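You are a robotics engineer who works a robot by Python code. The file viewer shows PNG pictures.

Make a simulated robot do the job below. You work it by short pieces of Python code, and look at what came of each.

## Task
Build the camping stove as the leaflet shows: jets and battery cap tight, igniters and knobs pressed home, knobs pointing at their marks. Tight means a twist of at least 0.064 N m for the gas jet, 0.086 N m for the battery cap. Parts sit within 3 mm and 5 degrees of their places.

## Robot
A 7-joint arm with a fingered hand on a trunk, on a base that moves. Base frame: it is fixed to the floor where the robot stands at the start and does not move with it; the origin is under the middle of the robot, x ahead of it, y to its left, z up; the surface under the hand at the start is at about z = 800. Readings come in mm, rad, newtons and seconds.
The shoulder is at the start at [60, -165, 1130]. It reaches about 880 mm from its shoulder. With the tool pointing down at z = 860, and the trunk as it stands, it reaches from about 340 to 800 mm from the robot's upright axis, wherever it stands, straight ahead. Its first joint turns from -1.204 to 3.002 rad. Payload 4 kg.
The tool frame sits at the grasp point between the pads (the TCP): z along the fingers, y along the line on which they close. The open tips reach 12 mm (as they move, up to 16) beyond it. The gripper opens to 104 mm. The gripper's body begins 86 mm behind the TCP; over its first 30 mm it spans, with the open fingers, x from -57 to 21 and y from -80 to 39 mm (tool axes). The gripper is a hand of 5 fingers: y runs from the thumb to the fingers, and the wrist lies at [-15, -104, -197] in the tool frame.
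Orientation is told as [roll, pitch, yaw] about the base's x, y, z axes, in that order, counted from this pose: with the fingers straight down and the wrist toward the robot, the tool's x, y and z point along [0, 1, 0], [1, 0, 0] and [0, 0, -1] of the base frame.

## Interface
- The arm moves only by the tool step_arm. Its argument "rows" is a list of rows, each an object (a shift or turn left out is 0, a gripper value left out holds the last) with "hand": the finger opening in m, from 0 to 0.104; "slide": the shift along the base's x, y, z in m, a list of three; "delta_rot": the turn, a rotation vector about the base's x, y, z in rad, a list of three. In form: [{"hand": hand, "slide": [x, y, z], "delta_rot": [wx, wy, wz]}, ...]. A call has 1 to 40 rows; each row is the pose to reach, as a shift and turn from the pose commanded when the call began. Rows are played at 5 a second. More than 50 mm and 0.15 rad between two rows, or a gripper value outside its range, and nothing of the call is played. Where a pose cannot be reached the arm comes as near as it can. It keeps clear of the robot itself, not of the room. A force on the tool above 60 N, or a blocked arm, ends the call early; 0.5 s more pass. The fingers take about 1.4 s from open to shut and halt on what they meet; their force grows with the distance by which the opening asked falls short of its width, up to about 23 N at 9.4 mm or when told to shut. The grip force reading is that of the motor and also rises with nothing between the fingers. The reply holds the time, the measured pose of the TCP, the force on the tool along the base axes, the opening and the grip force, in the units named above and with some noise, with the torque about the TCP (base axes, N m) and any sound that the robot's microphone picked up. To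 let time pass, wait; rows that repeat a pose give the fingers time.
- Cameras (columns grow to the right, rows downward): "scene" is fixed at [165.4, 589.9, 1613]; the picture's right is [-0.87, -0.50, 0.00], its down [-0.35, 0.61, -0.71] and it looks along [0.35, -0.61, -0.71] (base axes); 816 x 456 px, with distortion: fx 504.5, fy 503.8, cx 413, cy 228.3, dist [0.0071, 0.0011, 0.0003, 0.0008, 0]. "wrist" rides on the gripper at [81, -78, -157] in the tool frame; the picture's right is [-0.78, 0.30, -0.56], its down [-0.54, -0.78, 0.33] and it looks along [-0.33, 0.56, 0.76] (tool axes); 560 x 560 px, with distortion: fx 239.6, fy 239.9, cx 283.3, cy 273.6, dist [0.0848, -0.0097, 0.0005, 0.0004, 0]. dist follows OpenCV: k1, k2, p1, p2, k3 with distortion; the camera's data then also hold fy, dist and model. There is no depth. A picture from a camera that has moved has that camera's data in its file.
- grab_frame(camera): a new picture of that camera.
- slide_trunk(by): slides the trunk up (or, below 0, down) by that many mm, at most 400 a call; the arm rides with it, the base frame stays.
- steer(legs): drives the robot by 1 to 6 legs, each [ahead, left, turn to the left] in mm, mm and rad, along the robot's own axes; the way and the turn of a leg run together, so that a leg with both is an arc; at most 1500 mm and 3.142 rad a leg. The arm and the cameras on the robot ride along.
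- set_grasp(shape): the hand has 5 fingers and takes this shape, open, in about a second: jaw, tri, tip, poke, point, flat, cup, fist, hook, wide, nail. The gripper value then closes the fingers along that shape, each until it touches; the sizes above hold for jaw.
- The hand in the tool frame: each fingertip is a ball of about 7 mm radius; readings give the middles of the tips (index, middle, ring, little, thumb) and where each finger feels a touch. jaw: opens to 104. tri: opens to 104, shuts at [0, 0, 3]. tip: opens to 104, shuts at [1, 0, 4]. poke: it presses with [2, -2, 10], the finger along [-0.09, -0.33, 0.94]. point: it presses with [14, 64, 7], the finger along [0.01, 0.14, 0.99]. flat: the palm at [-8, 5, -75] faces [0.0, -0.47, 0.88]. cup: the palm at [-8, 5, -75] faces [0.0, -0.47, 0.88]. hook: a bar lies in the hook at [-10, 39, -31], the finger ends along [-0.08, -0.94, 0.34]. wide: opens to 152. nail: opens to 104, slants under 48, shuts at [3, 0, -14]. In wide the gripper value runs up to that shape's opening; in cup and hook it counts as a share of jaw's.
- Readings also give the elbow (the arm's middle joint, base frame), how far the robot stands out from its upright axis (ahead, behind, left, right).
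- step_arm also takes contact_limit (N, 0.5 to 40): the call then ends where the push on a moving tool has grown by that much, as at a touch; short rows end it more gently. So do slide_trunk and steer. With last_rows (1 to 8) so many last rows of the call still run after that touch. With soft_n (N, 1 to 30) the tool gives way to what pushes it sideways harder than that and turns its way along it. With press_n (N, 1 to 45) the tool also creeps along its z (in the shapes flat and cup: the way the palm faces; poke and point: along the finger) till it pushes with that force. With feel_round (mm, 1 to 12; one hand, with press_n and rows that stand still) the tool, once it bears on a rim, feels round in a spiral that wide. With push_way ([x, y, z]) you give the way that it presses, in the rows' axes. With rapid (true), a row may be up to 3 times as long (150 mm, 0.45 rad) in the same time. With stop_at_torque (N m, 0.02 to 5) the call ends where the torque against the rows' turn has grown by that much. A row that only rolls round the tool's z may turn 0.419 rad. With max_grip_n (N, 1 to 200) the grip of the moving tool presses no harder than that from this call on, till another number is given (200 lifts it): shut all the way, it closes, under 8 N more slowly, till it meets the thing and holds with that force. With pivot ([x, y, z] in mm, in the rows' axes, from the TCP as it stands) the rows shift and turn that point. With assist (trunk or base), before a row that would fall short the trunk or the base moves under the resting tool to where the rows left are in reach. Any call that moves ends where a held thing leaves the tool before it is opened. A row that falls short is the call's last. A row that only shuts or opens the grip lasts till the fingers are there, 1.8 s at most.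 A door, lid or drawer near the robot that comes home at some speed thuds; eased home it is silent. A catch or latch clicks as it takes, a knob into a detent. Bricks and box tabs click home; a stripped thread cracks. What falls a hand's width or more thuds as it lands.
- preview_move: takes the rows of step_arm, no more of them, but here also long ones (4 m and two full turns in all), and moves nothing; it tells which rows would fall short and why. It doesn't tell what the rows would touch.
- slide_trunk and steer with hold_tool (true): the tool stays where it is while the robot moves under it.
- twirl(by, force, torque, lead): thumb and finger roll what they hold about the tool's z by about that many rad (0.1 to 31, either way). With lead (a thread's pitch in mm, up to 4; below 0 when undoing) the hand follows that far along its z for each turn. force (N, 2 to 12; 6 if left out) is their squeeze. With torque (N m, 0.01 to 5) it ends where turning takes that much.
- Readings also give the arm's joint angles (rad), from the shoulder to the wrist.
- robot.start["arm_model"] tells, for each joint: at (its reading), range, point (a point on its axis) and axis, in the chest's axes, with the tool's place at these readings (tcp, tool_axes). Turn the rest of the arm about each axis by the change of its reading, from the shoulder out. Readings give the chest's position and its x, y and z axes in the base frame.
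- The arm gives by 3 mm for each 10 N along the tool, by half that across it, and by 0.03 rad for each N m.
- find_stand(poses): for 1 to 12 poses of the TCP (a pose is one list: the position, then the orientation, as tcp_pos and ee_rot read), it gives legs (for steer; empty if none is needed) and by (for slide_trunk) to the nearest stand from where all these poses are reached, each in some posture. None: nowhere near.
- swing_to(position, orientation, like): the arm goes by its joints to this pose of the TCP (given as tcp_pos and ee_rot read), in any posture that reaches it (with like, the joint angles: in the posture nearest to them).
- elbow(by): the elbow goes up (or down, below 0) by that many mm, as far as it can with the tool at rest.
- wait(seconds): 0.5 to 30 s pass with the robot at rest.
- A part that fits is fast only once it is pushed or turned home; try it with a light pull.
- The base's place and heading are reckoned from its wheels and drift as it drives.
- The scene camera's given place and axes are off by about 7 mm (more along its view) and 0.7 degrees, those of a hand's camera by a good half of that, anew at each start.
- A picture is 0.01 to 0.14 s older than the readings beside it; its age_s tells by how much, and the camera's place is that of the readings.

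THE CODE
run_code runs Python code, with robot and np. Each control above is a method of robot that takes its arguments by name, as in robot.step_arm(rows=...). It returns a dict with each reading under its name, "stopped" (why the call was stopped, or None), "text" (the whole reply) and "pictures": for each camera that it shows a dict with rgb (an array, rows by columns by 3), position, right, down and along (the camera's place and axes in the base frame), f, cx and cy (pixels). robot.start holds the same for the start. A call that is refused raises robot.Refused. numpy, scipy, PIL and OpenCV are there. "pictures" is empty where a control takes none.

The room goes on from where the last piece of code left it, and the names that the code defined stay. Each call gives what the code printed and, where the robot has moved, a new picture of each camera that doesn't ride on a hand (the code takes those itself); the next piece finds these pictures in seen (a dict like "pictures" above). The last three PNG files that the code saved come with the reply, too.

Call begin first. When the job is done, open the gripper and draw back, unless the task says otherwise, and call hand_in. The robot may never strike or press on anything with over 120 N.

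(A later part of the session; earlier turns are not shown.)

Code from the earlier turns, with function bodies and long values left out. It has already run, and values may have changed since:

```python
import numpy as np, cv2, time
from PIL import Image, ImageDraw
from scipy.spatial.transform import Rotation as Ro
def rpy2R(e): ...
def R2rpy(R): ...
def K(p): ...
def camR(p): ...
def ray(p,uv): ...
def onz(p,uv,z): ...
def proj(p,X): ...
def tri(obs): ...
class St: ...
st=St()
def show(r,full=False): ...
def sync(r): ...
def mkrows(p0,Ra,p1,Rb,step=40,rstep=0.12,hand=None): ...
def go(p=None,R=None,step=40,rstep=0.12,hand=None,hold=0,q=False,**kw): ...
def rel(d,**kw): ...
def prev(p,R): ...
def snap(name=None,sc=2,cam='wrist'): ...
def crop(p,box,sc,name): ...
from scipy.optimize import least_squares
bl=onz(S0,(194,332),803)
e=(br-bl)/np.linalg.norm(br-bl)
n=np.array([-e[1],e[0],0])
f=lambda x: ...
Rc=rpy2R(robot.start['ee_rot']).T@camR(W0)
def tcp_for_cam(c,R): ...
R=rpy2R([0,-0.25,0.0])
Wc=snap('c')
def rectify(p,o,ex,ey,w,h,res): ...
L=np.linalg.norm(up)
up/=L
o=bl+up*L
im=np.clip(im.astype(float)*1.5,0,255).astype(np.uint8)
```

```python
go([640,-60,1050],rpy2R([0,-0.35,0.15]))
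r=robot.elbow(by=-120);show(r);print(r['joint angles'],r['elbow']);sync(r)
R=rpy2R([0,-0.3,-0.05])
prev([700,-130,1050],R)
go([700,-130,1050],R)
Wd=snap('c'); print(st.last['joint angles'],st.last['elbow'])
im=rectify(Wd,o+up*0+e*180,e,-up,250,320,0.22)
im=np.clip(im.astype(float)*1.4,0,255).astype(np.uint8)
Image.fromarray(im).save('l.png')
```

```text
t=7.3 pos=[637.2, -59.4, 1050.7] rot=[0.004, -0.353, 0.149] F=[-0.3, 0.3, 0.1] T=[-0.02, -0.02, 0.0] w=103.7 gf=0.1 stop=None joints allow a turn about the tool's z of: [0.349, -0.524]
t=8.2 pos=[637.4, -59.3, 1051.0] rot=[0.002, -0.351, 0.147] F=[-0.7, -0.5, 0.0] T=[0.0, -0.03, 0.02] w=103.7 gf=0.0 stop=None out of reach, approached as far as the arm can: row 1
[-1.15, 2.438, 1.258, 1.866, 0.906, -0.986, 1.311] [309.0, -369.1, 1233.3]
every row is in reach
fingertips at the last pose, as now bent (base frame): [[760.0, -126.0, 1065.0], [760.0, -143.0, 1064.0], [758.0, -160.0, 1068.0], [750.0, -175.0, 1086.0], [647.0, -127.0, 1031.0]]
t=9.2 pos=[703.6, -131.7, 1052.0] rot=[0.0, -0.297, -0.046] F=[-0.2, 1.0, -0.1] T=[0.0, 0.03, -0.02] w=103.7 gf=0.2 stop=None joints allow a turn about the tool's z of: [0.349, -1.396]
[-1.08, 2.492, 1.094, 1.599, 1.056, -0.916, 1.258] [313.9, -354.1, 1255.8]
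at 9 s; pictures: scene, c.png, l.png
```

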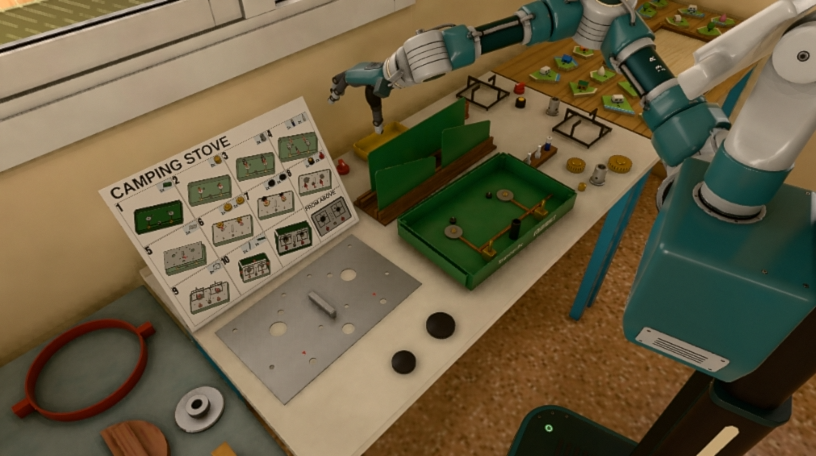

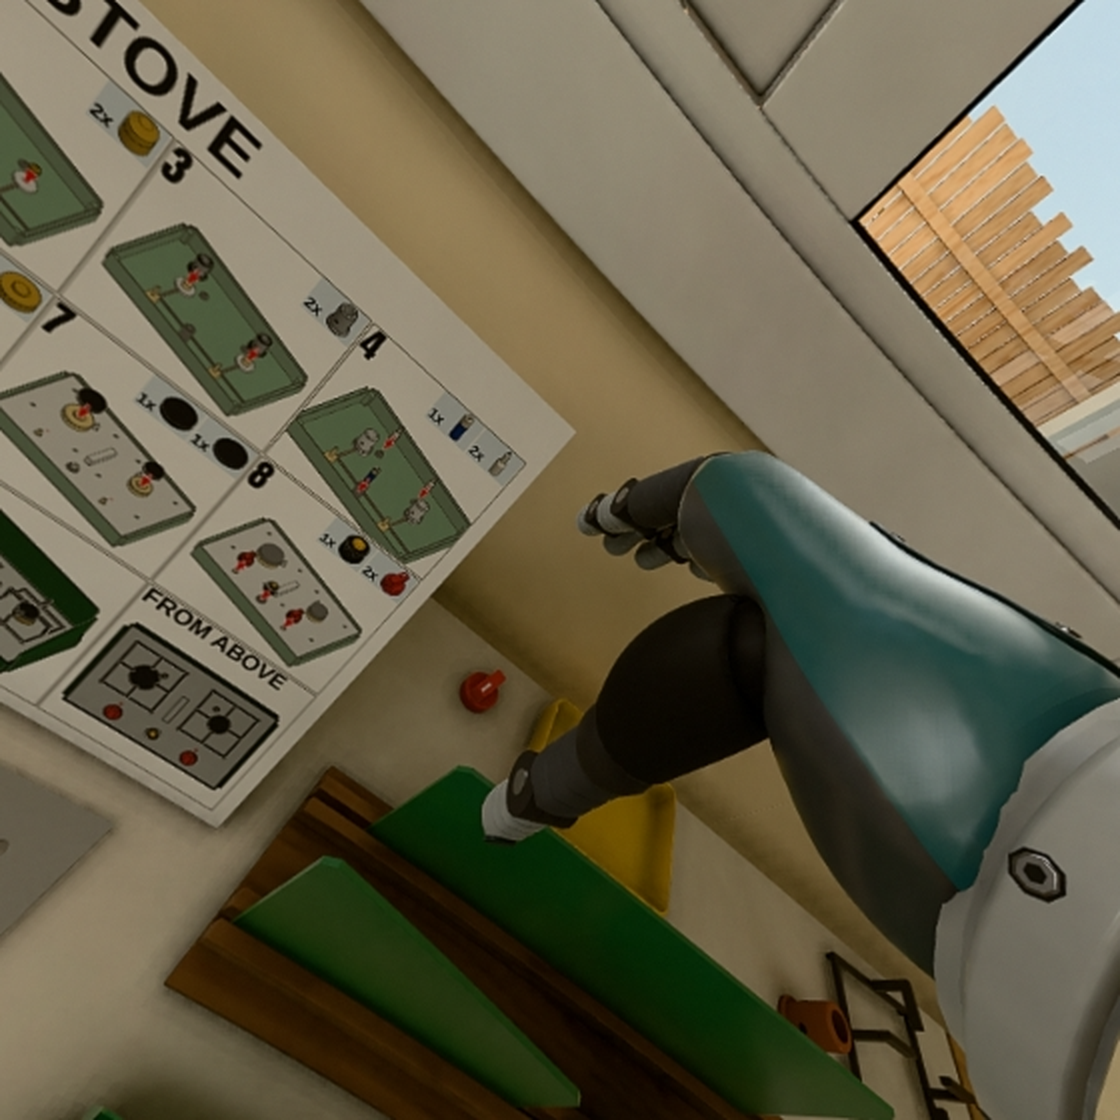

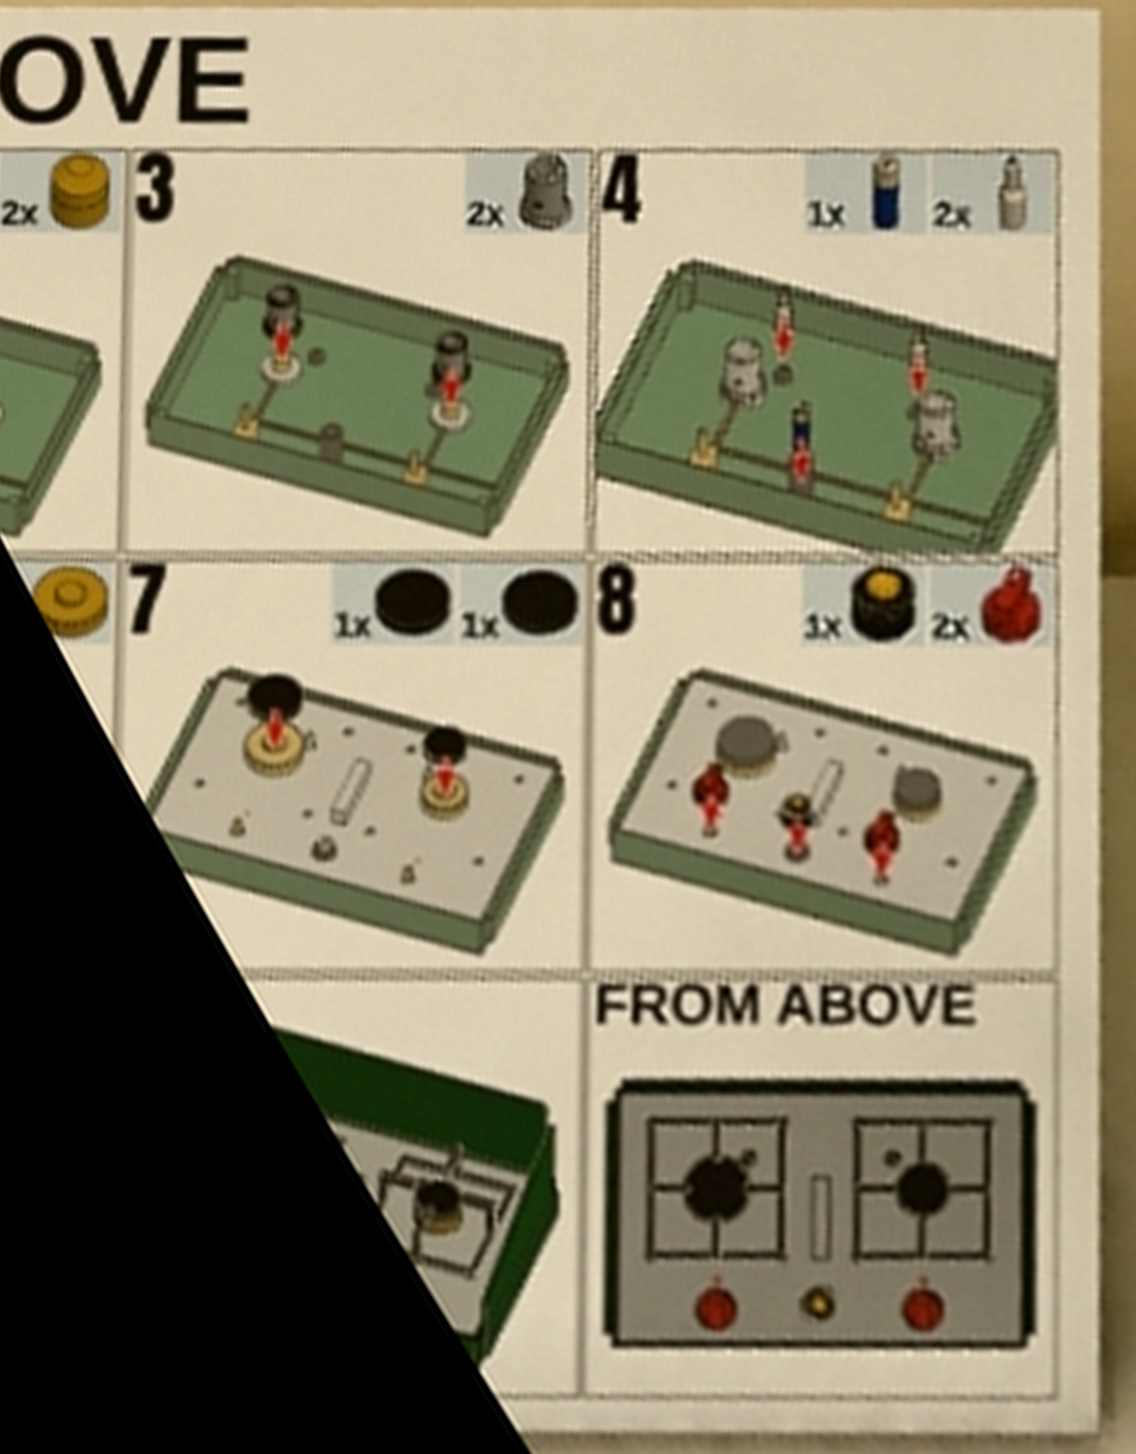

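```python
go([520,-280,1050],rpy2R([0,0,-0.26]))
print(st.last['joint angles'],st.last['elbow'],st.last['chest position'],st.last['trunk travel left (down, up)'])
AM=robot.start['arm_model']; q0=np.array(AM['at']); PT=np.array(AM['point']);AX=np.array(AM['axis']);AX/=np.linalg.norm(AX,axis=1)[:,None];RG=np.array(AM['range'])
def fk(q):
    R=np.eye(3);t=np.zeros(3);pts=[];axs=[]
    for i in range(7):
        pts.append(R@PT[i]+t);axs.append(R@AX[i])
        Ri=Ro.from_rotvec(AX[i]*(q[i]-q0[i])).as_matrix()
        t=R@(PT[i]-Ri@PT[i])+t; R=R@Ri
    return R@np.array(AM['tcp'])+t, R@np.array(AM['tool_axes']).T, np.array(pts),np.array(axs)
r=st.last
p_,R_,_,_=fk(r['joint angles']); Cx=np.array(r['chest axes']).T
print(Cx@p_+r['chest position'],r['tcp_pos'],R2rpy(Cx@R_)*1000,r['ee_rot'])
def ik(p,R,qi,w=0.02):
    mid=RG.mean(1);half=(RG[:,1]-RG[:,0])/2
    def f(q):
        a,b,_,_=fk(q); return np.r_[(a-p)/10,Ro.from_matrix(b@R.T).as_rotvec()*30,w*10*((q-mid)/half)**3]
    s=least_squares(f,np.clip(qi,RG[:,0]+1e-3,RG[:,1]-1e-3),bounds=(RG[:,0],RG[:,1]))
    return s.x,np.linalg.norm(s.fun[:6]),np.min(np.minimum(s.x-RG[:,0],RG[:,1]-s.x))
np.set_printoptions(precision=2)
for ch in (1130,1250,1380):
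  for P in ([476,-137,830],[425,-312,830],[275,-445,810],[410,-120,860],[600,-600,810]):
    out=[]
    for yaw in (-1.83,-1.05,-0.26,0.5,1.31):
        q,er,mg=ik(np.array(P)-[0,0,ch],rpy2R([0,0,yaw]),r['joint angles'])
        out.append(f"{mg:.2f}" if er<0.1 else ' -- ')
    print(ch,P,out)
```

```text
t=10.8 pos=[520.6, -279.1, 1046.6] rot=[0.003, -0.006, -0.254] F=[-0.4, -0.4, -0.8] T=[0.01, 0.04, 0.0] w=103.7 gf=0.0 stop=None joints allow a turn about the tool's z of: [2.094, -3.142]
[-0.703, 1.988, 0.908, 2.021, 1.347, -1.243, 1.107] [166.5, -470.7, 1238.6] [1.4, -3.9, 1129.1] [-625.0, 285.0]
[ 520.7 -275.4 1048.1] [520.6, -279.1, 1046.6] [  -0.4   -7.7 -254.9] [0.003, -0.006, -0.254]
1130 [476, -137, 830] [' -- ', ' -- ', '0.01', '0.14', '0.01']
1130 [425, -312, 830] ['0.12', '0.23', '0.24', '0.43', '0.33']
1130 [275, -445, 810] ['0.08', '0.12', '0.26', '0.52', '0.36']
1130 [410, -120, 860] [' -- ', ' -- ', '0.06', '0.11', '0.20']
1130 [600, -600, 810] [' -- ', ' -- ', ' -- ', ' -- ', ' -- ']
1250 [476, -137, 830] [' -- ', ' -- ', ' -- ', ' -- ', ' -- ']
1250 [425, -312, 830] [' -- ', ' -- ', ' -- ', '0.02', ' -- ']
1250 [275, -445, 810] ['0.39', '0.36', '0.48', '0.61', '0.57']
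1250 [410, -120, 860] [' -- ', ' -- ', ' -- ', ' -- ', ' -- ']
1250 [600, -600, 810] [' -- ', ' -- ', ' -- ', ' -- ', ' -- ']
1380 [476, -137, 830] [' -- ', ' -- ', ' -- ', ' -- ', ' -- ']
1380 [425, -312, 830] [' -- ', ' -- ', ' -- ', '0.96', ' -- ']
1380 [275, -445, 810] ['0.55', '0.64', '0.61', '0.73', '0.74']
1380 [410, -120, 860] [' -- ', ' -- ', ' -- ', ' -- ', ' -- ']
1380 [600, -600, 810] [' -- ', ' -- ', ' -- ', ' -- ', ' -- ']
at 11 s; pictures: scene
```

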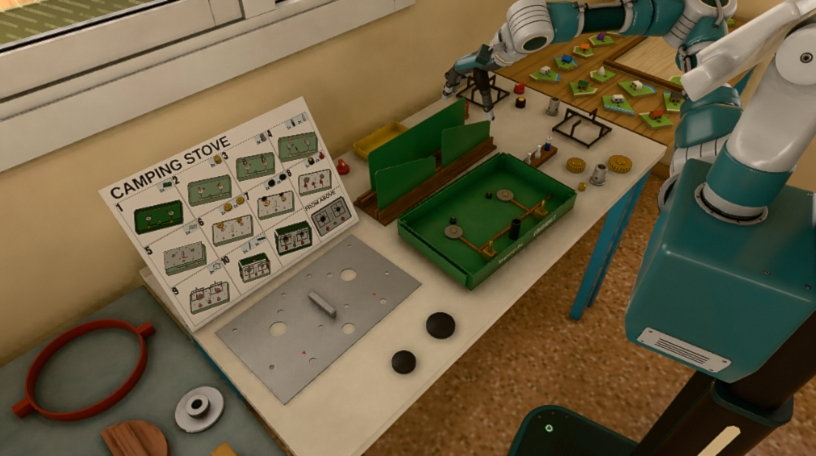

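```python
def rotm(a,t):
    c,s=np.cos(t),np.sin(t);x,y,z=a;Kx=np.array([[0,-z,y],[z,0,-x],[-y,x,0]]);return np.eye(3)+s*Kx+(1-c)*Kx@Kx
TCPm=np.array(AM['tcp']);TAX=np.array(AM['tool_axes']).T
def fk(q):
    R=np.eye(3);t=np.zeros(3);pts=np.zeros((7,3));axs=np.zeros((7,3))
    for i in range(7):
        pts[i]=R@PT[i]+t;axs[i]=R@AX[i]
        Ri=rotm(AX[i],q[i]-q0[i])
        t=R@(PT[i]-Ri@PT[i])+t; R=R@Ri
    return R@TCPm+t, R@TAX, pts,axs
MID=RG.mean(1);HALF=(RG[:,1]-RG[:,0])/2
def ik(p,R,qi,it=60):
    q=np.array(qi,float)
    for k in range(it):
        a,b,pts,axs=fk(q)
        e=np.r_[(p-a)/300,cv2.Rodrigues(R@b.T)[0].ravel()]
        J=np.vstack([np.cross(axs,a-pts).T/300,axs.T])
        Ji=J.T@np.linalg.inv(J@J.T+1e-4*np.eye(6))
        g=-0.25*((q-MID)/HALF)**7*(k<it-10)
        dq=Ji@e+(np.eye(7)-Ji@J)@g
        dq*=min(1,0.3/ (np.abs(dq).max()+1e-9))
        q=np.clip(q+dq,RG[:,0],RG[:,1])
    return q,np.linalg.norm(e)*300,np.min(np.minimum(q-RG[:,0],RG[:,1]-q))
qa=np.array(st.last['joint angles']); qb=np.array([1.2,0.8,-1.0,1.5,1.0,0.5,0])
for ch in (1050,1130,1250,1380):
  for P in ([476,-137,830],[425,-312,830],[275,-445,810],[410,-120,860],[600,-600,810]):
    out=[]
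    for qi in (qa,qb):
      for yaw in (-1.83,-1.05,-0.26,0.5,1.31):
        q,er,mg=ik(np.array(P)-[0,0,ch],rpy2R([0,0,yaw]),qi)
        out.append(f"{mg:.2f}" if er<1 else ' -- ')
      out.append('|')
    print(ch,P,' '.join(out))
print(ik(np.array([476,-137,830-1130]),rpy2R([0,0,-.26]),qa),ik(np.array([476,-137,830-1130]),rpy2R([0,0,-.26]),qb))
```

```text
1050 [476, -137, 830]  --   --  0.15 0.30 0.19 |  --  0.00 0.00 0.31 0.53 |
1050 [425, -312, 830] 0.19 0.22 0.18 0.38 0.57 | 0.04  --  0.18 0.38 0.69 |
1050 [275, -445, 810]  --  0.04 0.18 0.43 0.25 | 0.11  --  0.11 0.25 0.61 |
1050 [410, -120, 860]  --   --  0.03 0.08 0.34 |  --   --   --  0.08 0.33 |
1050 [600, -600, 810]  --  0.10 0.02  --   --  | 0.49 0.05 0.86  --   --  |
1130 [476, -137, 830]  --   --  0.05 0.17 0.02 |  --  0.10 0.20 0.37 0.60 |
1130 [425, -312, 830] 0.12 0.24 0.24 0.43 0.32 | 0.08 0.17 0.24 0.43 0.74 |
1130 [275, -445, 810] 0.09 0.12 0.26 0.52 0.37 | 0.23  --  0.26 0.44 0.71 |
1130 [410, -120, 860]  --   --  0.06 0.11 0.22 |  --  0.01 0.06 0.11 0.36 |
1130 [600, -600, 810]  --   --   --   --   --  | 0.29 0.08  --   --   --  |
1250 [476, -137, 830]  --   --   --   --   --  | 0.03 0.21 0.49 0.56 0.67 |
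1250 [425, -312, 830]  --   --   --   --   --  | 0.15 0.21  --  0.62 0.92 |
1250 [275, -445, 810]  --  0.36 0.48 0.58 0.57 | 0.24  --  0.38 0.72 0.94 |
1250 [410, -120, 860]  --   --   --   --   --  |  --  0.18 0.25 0.29 0.29 |
1250 [600, -600, 810]  --   --   --   --   --  |  --  0.18 0.31  --   --  |
1380 [476, -137, 830]  --   --   --   --   --  | 0.12 0.25  --  0.90 0.63 |
1380 [425, -312, 830]  --   --   --   --   --  | 0.22 0.23  --  0.43 0.94 |
1380 [275, -445, 810]  --  0.60 0.38  --  0.78 | 0.25  --  0.40 1.09 1.04 |
1380 [410, -120, 860]  --   --   --   --   --  | 0.09 0.26  --  0.62 0.17 |
1380 [600, -600, 810]  --   --   --   --   --  |  --   --   --   --   --  |
(array([-1.11,  2.49,  0.63,  2.22,  0.75, -1.06,  2.13]), np.float64(2.5421149729252077e-13), np.float64(0.04531818136899779)) (array([ 0.2 ,  0.  , -0.13,  2.22, -0.21, -1.81,  0.28]), np.float64(2.9536706862851543e-13), np.float64(0.2020670650275802))
at 11 s; pictures: none, as the robot has not moved
```

```python
r=robot.slide_trunk(by=150);show(r);sync(r);print(r['chest position'],r['joint angles'])
P=np.array([450,-300,1050.])
for qi in (qb,r['joint angles']):
    q,er,mg=ik(P-[0,0,1280],rpy2R([0,0,0]),qi);print(q,er,mg,fk(q)[2][3]+[0,0,1280])
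q,er,mg=ik(P-[0,0,1280],rpy2R([0,0,0]),[0.3,0.5,0.3,2.0,0.5,-1.5,0.3]);print(q,er,mg,fk(q)[2][3]+[0,0,1280])
```

```text
t=13.1 pos=[520.9, -280.1, 1197.2] rot=[0.002, -0.005, -0.255] F=[-0.2, -0.9, 0.1] T=[0.01, 0.0, 0.02] w=103.7 gf=0.1 stop=None 
[3.3, -4.2, 1281.0] [-0.724, 1.983, 0.93, 2.019, 1.342, -1.253, 1.105]
[ 0.03  1.23  0.04  2.23  0.97 -1.3   0.63] 1.0247593068766007e-13 0.28367999223524265 [  82.81 -481.84 1170.21]
[-0.36  1.66  0.19  2.23  1.04 -0.92  0.9 ] 2.343714200843386e-13 0.28364721819524297 [  89.6  -498.72 1306.77]
[ 0.04  1.2   0.05  2.23  0.96 -1.33  0.61] 1.632702903446565e-13 0.28367551583448725 [  83.65 -478.06 1159.93]
at 13 s; pictures: scene
```

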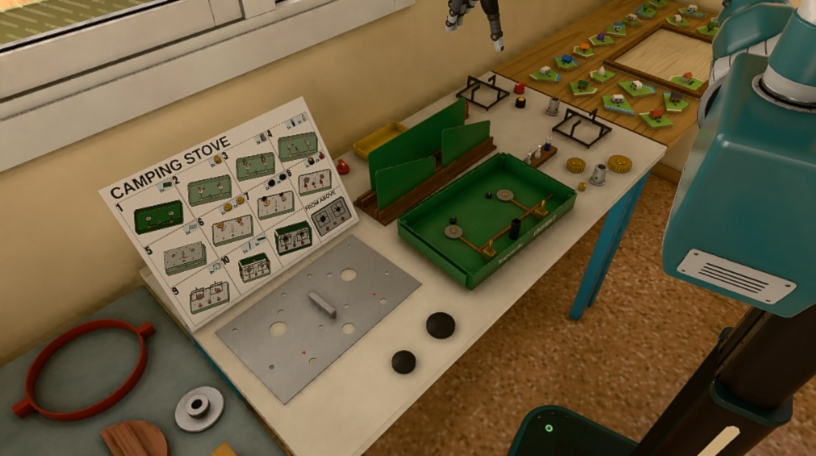

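```python
r=robot.swing_to(position=[450,-300,1100],orientation=[0,0,0],like=[0.1,1.1,0.0,2.2,0.96,-1.4,0.6]);show(r);sync(r);print(r['joint angles'],r['elbow'])
r=robot.set_grasp(shape='tip');show(r,True)
go([450,-260,980],rpy2R([0,0,0]));print(st.last['joint angles'],st.last['elbow'],st.last['chest position'])
W=snap('a')
```

```text
t=15.5 pos=[451.2, -300.6, 1099.9] rot=[-0.005, -0.001, 0.0] F=[-0.3, -0.6, -1.1] T=[0.0, 0.01, 0.01] w=103.7 gf=0.1 stop=None 
[0.237, 1.201, 0.023, 2.257, 1.042, -1.492, 0.625] [109.6, -484.5, 1167.8]
t=16.4 pos=[450.9, -301.0, 1100.0] rot=[-0.003, -0.001, -0.002] F=[0.1, -0.1, -0.3] T=[0.0, 0.02, 0.02] w=97.7 gf=0.1 stop=None time: 16.4 | tcp_pos: [450.9, -301.0, 1100.0] | ee_rot: [-0.003, -0.001, -0.002] | ft_force: [0.1, -0.1, -0.3] | torque: [0.0, 0.02, 0.02] | width: 97.7 | gripper_force: 0.1 | shape: tip | fingertips: [[0.0, 58.1, 1.4], [-8.9, -3.0, -42.2], [-25.8, -6.9, -49.8], [-36.3, -9.7, -56.0], [-0.2, -59.2, 2.0]] | joint angles: [0.236, 1.201, 0.024, 2.257, 1.044, -1.491, 0.627] | elbow: [109.6, -484.5, 1167.8] | trunk travel left (down, up): [-775.0, 135.0] | robot x, y, heading: [-4.8, 0.6, -0.001] | stands out: [517.0, 240.0, 240.0, 566.0] | chest position: [2.2, -4.6, 1280.0] | chest axes: [[1.0, 0.0, -0.0013], [0.0, 1.0, 0.0036], [0.0013, -0.0036, 1.0]]
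t=18.1 pos=[446.9, -258.9, 978.8] rot=[0.007, 0.004, -0.003] F=[-0.1, 0.1, 0.2] T=[0.0, -0.02, 0.02] w=97.7 gf=0.1 stop=None joints allow a turn about the tool's z of: [0.873, -3.84]
[0.054, 1.019, -0.157, 2.26, 0.681, -1.335, 0.675] [90.7, -451.6, 1099.4] [1.3, -4.6, 1280.8]
at 19 s; pictures: scene, a.png
```

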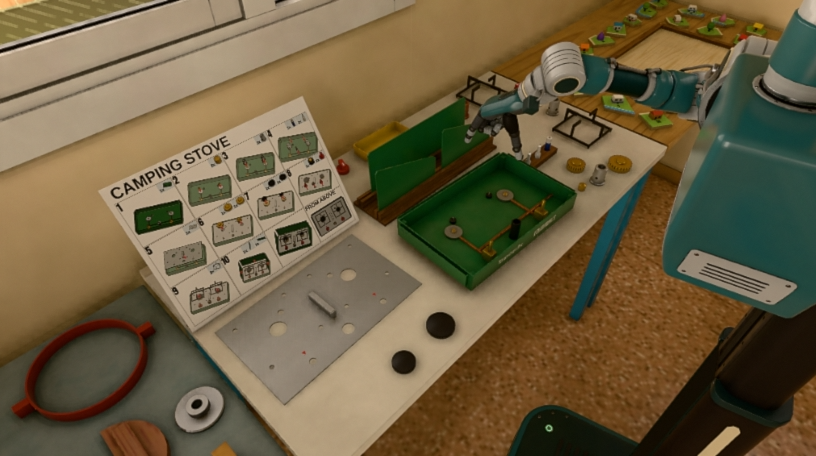

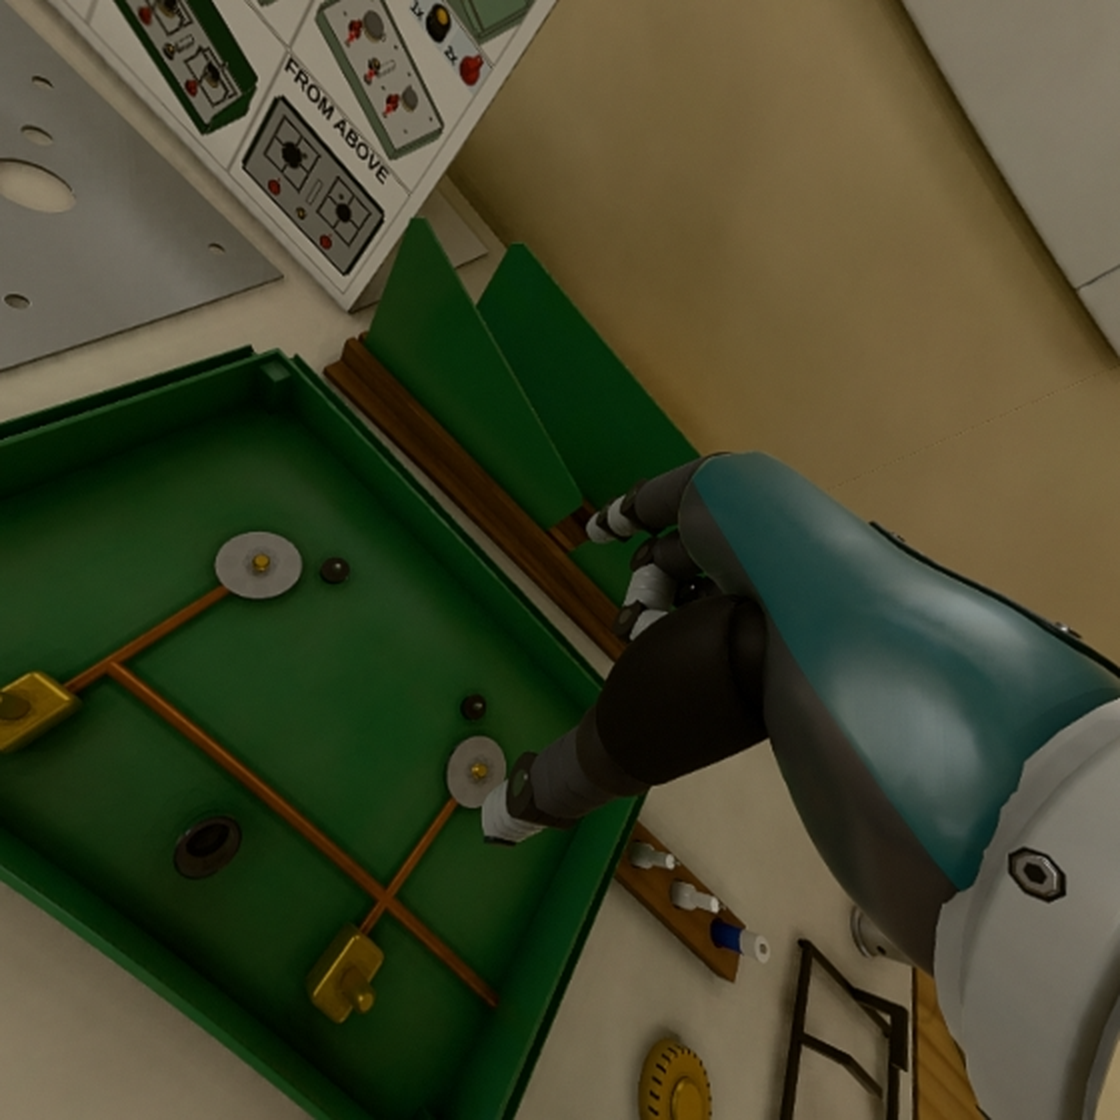

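```python
for i in range(5):
    r=robot.grab_frame(camera='wrist');p=r['pictures']['wrist']
    if i==0: print(r.keys(), r['text'])
    if 'tcp_pos' not in r: r=robot.wait(seconds=0.5)
    Rt=rpy2R(r['ee_rot'])
    print(r['time'],r['tcp_pos'],r['ee_rot'],p['position'],Rt.T@(p['position']-r['tcp_pos']),1000*Ro.from_matrix(Rt.T@camR(p)@Rc.T).as_rotvec())
```

```text
dict_keys(['stopped', 'text', 'taken', 'pictures']) taken
22.1 [446.9, -259.1, 979.2] [0.004, -0.001, -0.001] [ 369.4 -178.6 1136.2] [  81.05  -77.42 -156.75] [2.73 0.64 2.78]
23.8 [446.9, -259.1, 979.2] [0.004, -0.001, -0.001] [ 369.4 -178.6 1136.2] [  81.05  -77.42 -156.75] [2.76 0.64 2.8 ]
25.2 [446.9, -259.1, 979.2] [0.004, -0.001, -0.001] [ 369.4 -178.6 1136.2] [  81.05  -77.42 -156.75] [2.76 0.64 2.8 ]
26.6 [446.9, -259.1, 979.2] [0.004, -0.001, -0.001] [ 369.4 -178.6 1136.2] [  81.05  -77.42 -156.75] [2.76 0.64 2.8 ]
28.3 [446.9, -259.1, 979.2] [0.004, -0.001, -0.001] [ 369.4 -178.6 1136.2] [  81.05  -77.42 -156.75] [2.73 0.64 2.78]
at 29 s; pictures: scene
```

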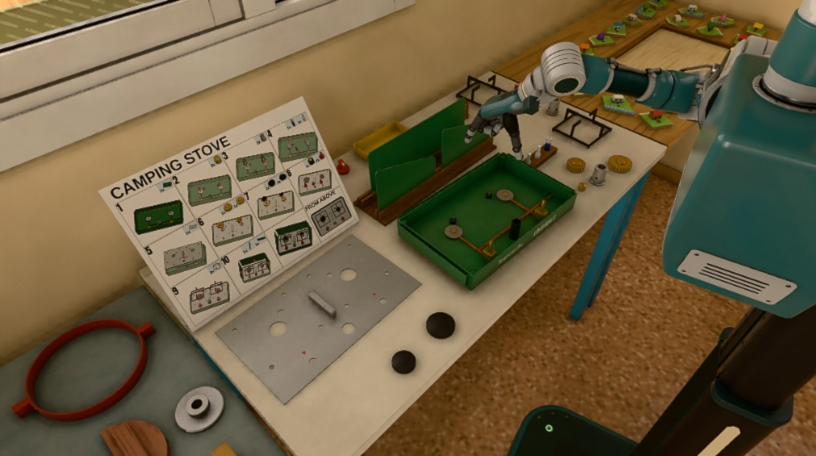

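```python
def meas(r): return np.array(r['tcp_pos']),rpy2R(r['ee_rot'])
def view(name=None,sc=2,w=0.5):
    r=robot.wait(seconds=w); st.last=r
    p=snap(name,sc); p['tcp'],p['R']=meas(r); p['r']={k:v for k,v in r.items() if k not in('pictures',)}
    return p
CAL=[]
poses=[([450,-260,980],[0,0,0]),([440,-230,920],[0,0,0.5]),([420,-250,950],[0,0.15,-0.6]),([400,-260,960],[0,0,-1.3]),([420,-360,960],[0.2,0.3,-0.3]),([400,-400,930],[0,0,0]),([450,-330,980],[-0.2,0.3,0.4]),([470,-260,980],[0,0,1.1]),([460,-220,1000],[-0.3,0.3,0.7]),([400,-330,1020],[-0.3,0.4,0.0])]
for P,E in poses:
    pv=robot.preview_move(rows=mkrows(st.p,st.R,P,rpy2R(E),100,0.3))
    if 'every row' not in pv['text']: print(P,E,pv['text'][:150]); continue
    r=go(P,rpy2R(E),q=True)
    if r['stopped']: break
    v=view();CAL.append(v);print(P,E,v['tcp'],v['r']['ee_rot'],v['r']['joint angles'],v['r']['chest position'])
def sheet(vs,name,cols=3,gain=1.3):
    ims=[np.clip(v['rgb']*gain,0,255).astype(np.uint8) for v in vs]
    while len(ims)%cols: ims.append(ims[0]*0)
    Image.fromarray(np.vstack([np.hstack(ims[i:i+cols]) for i in range(0,len(ims),cols)])).save(name+'.png')
sheet(CAL[:6],'a');sheet(CAL[6:],'b')
```

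```text
[450, -260, 980] [0, 0, 0] [ 446.9 -259.1  979.2] [0.004, -0.001, -0.001] [0.051, 1.021, -0.155, 2.262, 0.677, -1.332, 0.677] [1.2, -4.7, 1280.7]
[440, -230, 920] [0, 0, 0.5] [ 438.8 -227.9  922.5] [0.006, 0.002, 0.499] [0.017, 1.066, -0.281, 2.124, 0.93, -0.995, 0.138] [1.2, -4.7, 1280.7]
[420, -250, 950] [0, 0.15, -0.6] [ 418.8 -251.2  951.5] [0.007, 0.153, -0.602] [0.143, 0.78, -0.264, 2.269, 0.4, -1.831, 1.147] [1.4, -4.2, 1280.7]
[400, -260, 960] [0, 0, -1.3] [ 399.7 -259.3  960.6] [0.008, 0.005, -1.301] [1.021, 1.054, -1.384, 2.264, 0.761, -2.016, 2.414] [1.3, -2.8, 1278.6]
[420, -360, 960] [0.2, 0.3, -0.3] [ 419.8 -360.9  960. ] [0.208, 0.3, -0.298] [0.99, 1.583, -1.326, 1.995, 1.29, -0.892, 0.897] [2.5, -4.2, 1277.9]
[400, -400, 930] [0, 0, 0] [ 399.1 -399.1  930.7] [0.004, 0.002, 0.0] [0.887, 1.721, -1.464, 2.075, 0.808, -0.487, 0.843] [2.0, -4.3, 1277.9]
[450, -330, 980] [-0.2, 0.3, 0.4] [ 447.4 -330.2  980.7] [-0.194, 0.303, 0.399] [1.037, 1.381, -1.239, 2.033, 1.133, -1.15, 0.234] [2.7, -4.8, 1282.7]
[470, -260, 980] [0, 0, 1.1] [ 469.8 -258.6  980.3] [0.008, 0.004, 1.096] [0.965, 1.321, -1.175, 1.84, 1.82, -0.92, -0.773] [2.9, -4.8, 1282.7]
[460, -220, 1000] [-0.3, 0.3, 0.7] [ 458.  -219.1 1000.3] [-0.291, 0.299, 0.7] [1.192, 1.155, -1.337, 2.168, 1.038, -1.29, 0.209] [1.8, -3.1, 1277.9]
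[400, -330, 1020] [-0.3, 0.4, 0.0] [ 399.  -329.6 1020.2] [-0.297, 0.394, -0.001] [1.18, 1.388, -1.271, 2.187, 1.105, -1.527, 0.653] [2.4, -4.5, 1277.0]
at 68 s; pictures: scene, a.png, b.png
```

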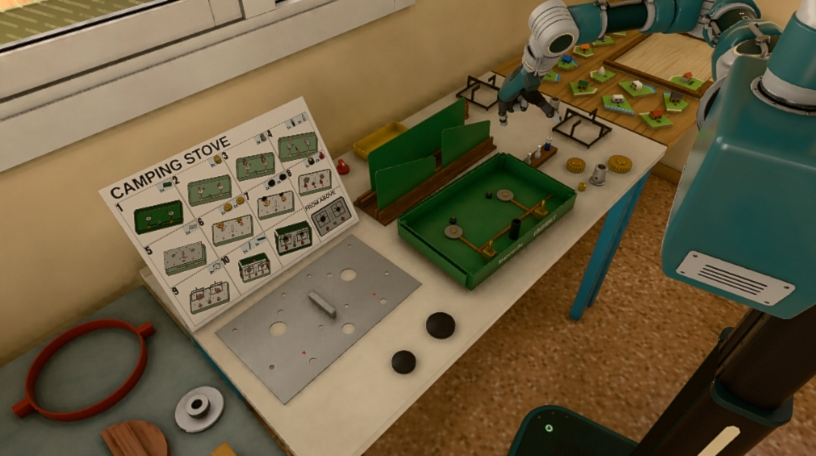

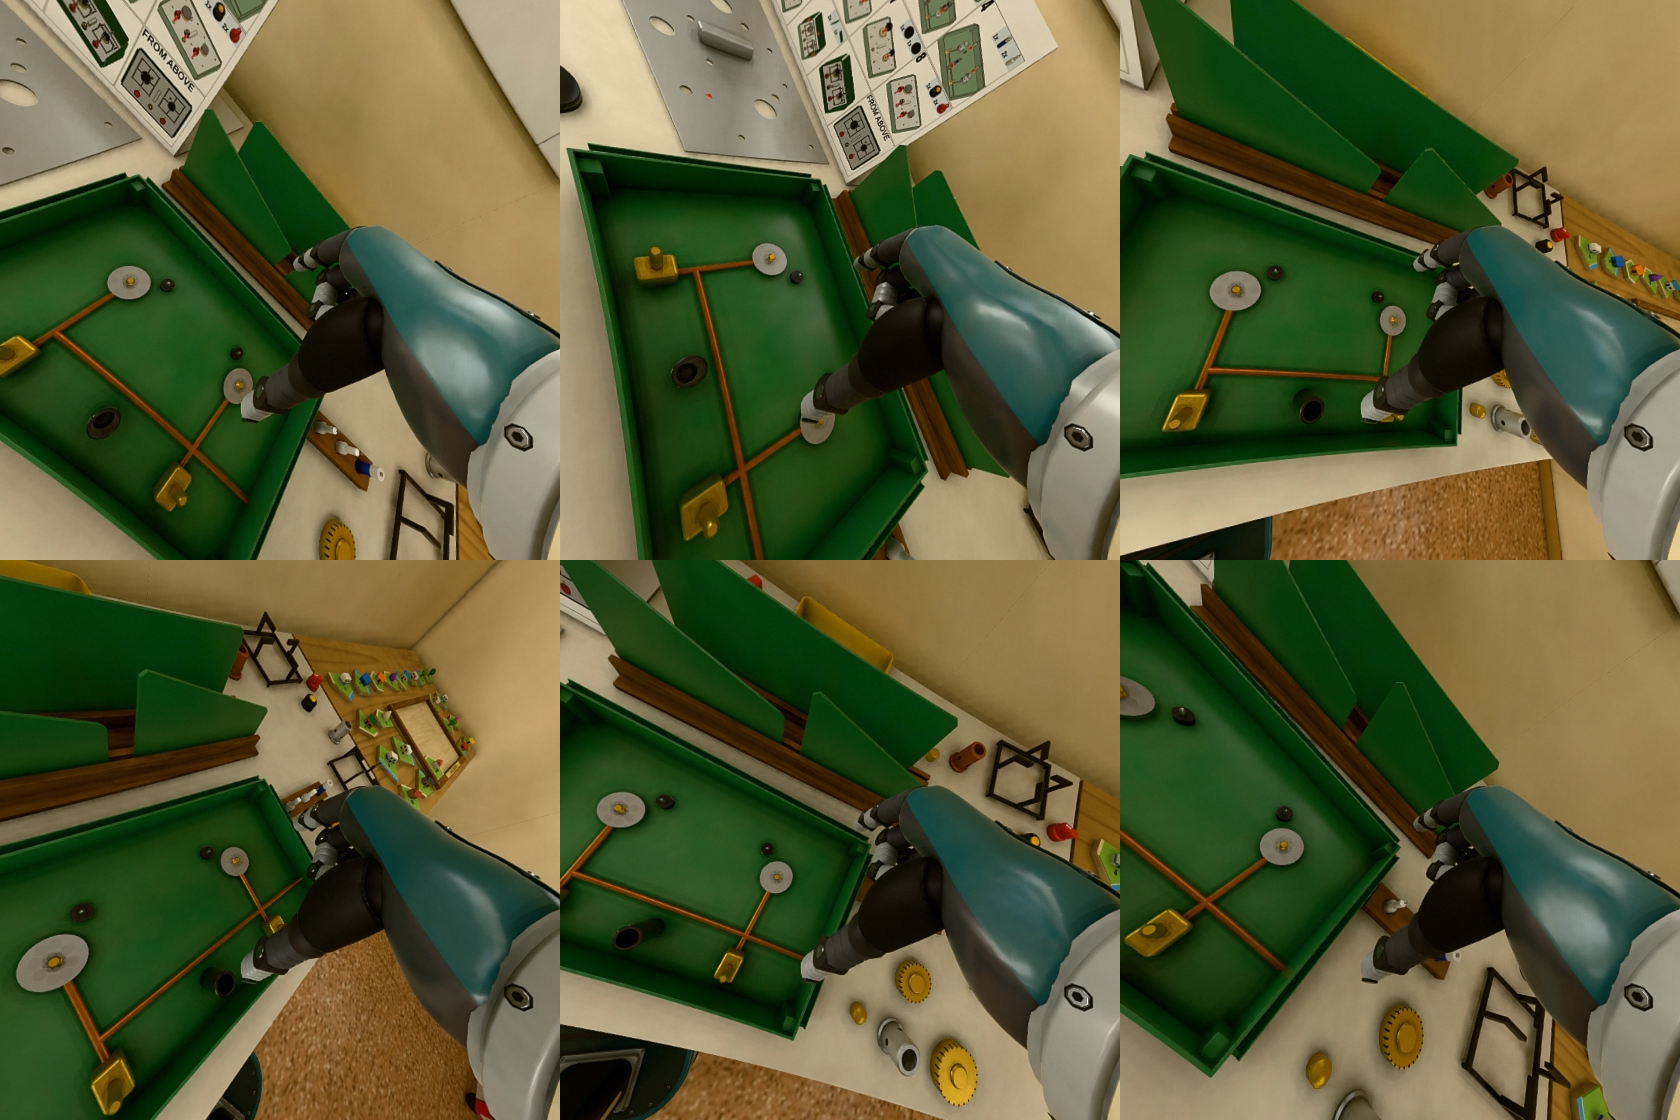

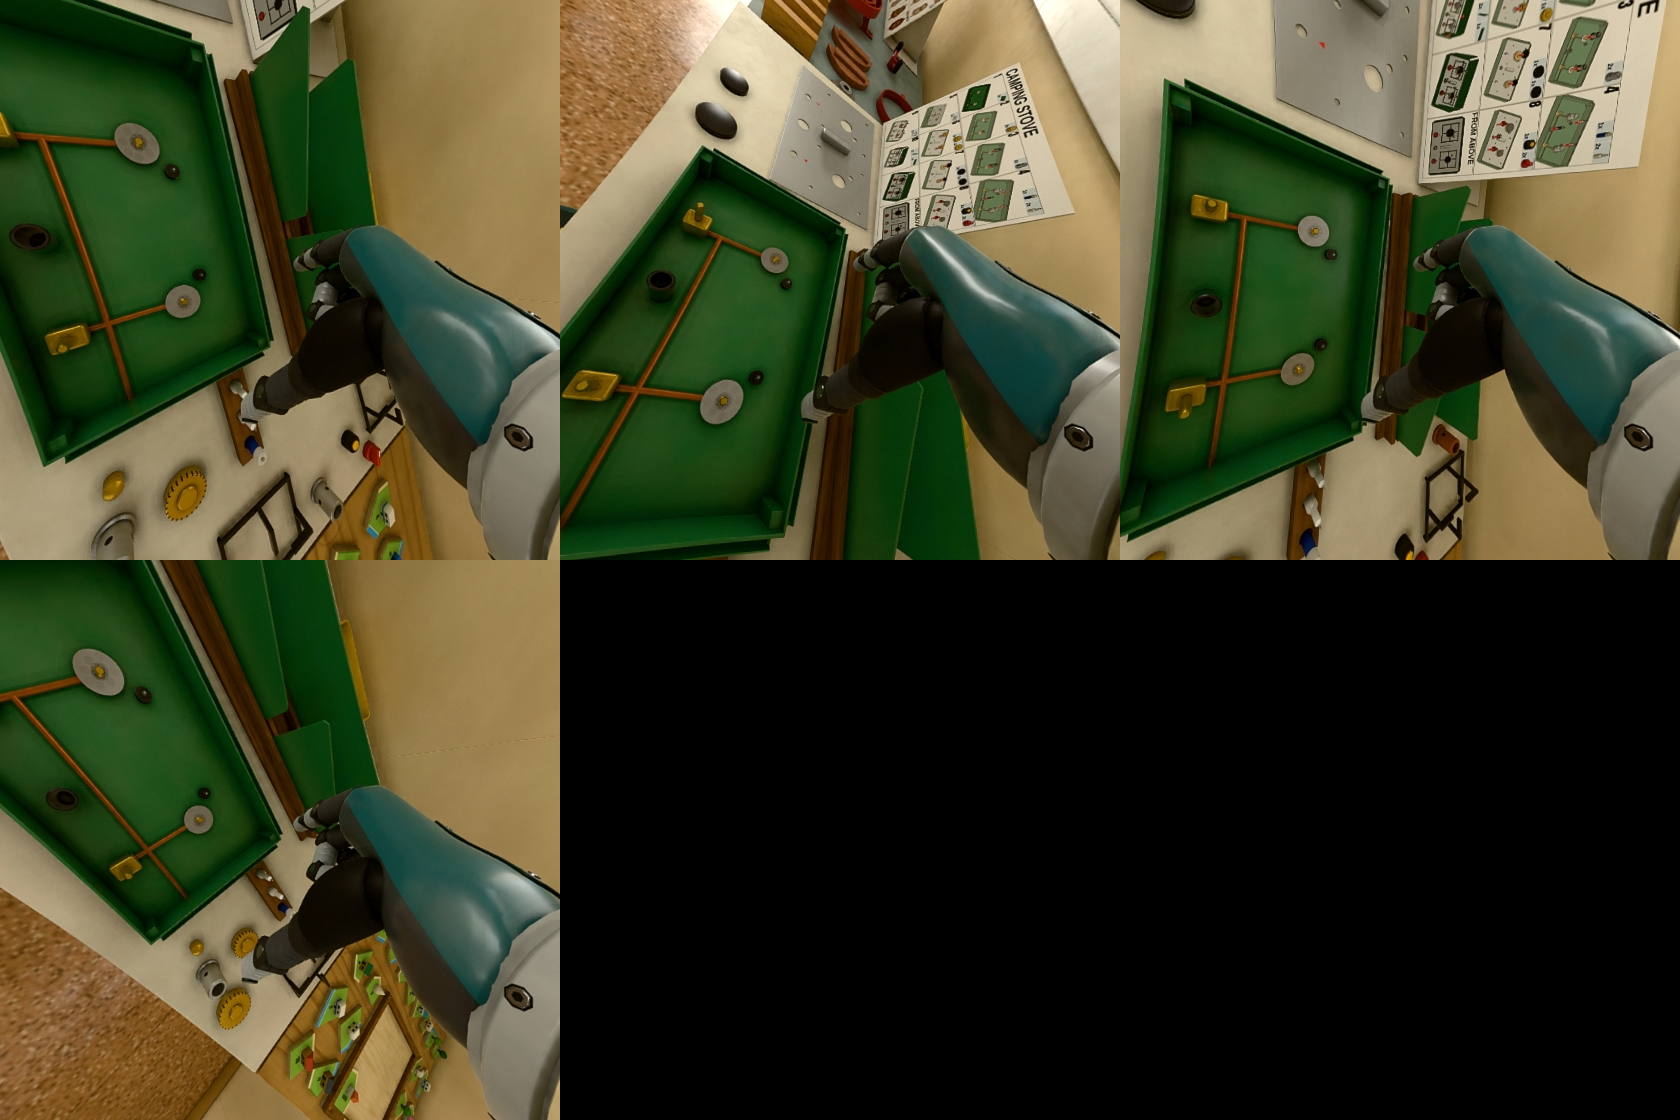

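```python
def patch(v,X,half=35,sc=6,gain=1.5,marks=None):
    c=proj(v,X)[0]; M=np.array([[1/sc,0,c[0]-half+0.5/sc],[0,1/sc,c[1]-half+0.5/sc]])
    im=cv2.warpAffine(v['rgb'],M,(int(2*half*sc),int(2*half*sc)),flags=cv2.INTER_CUBIC|cv2.WARP_INVERSE_MAP)
    im=np.clip(im*gain,0,255).astype(np.uint8)
    if marks is not None:
        for u in proj(v,marks):
            x=((u-c+half)*sc-0.5)
            cv2.circle(im,(int(round(x[0])),int(round(x[1]))),1,(0,255,255),-1)
    return im
def grid(ims,name,cols=4):
    ims=list(ims)
    while len(ims)%cols: ims.append(ims[0]*0)
    Image.fromarray(np.vstack([np.hstack(ims[i:i+cols]) for i in range(0,len(ims),cols)])).save(name+'.png')
oL=[(129,282),(210,259),(115,291),(53,402),(60,250),None,(137,143),(214,260),(193,231),(98,112)]
oR=[(238,386),None,(273,321),(114+120,301),(216,317),(162,286),(183,301),(162,401),(178,369),(198,259)]
DL,e_=tri([(v,o) for v,o in zip(CAL,oL) if o]);print(DL,np.array(e_))
DR,e_=tri([(v,o) for v,o in zip(CAL,oR) if o]);print(DR,np.array(e_))
grid([patch(v,DL,40,4,marks=[DL]) for v in CAL]+[patch(v,DR,40,4,marks=[DR]) for v in CAL],'a',5)
```

```text
[ 469.02 -139.04  815.1 ] [0.19 2.57 2.3  5.06 1.88 2.6  1.74 2.5  2.78]
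[ 415.77 -313.24  816.49] [0.88 0.7  2.11 0.32 2.17 1.39 3.11 2.82 1.39]
at 68 s; pictures: a.png
```

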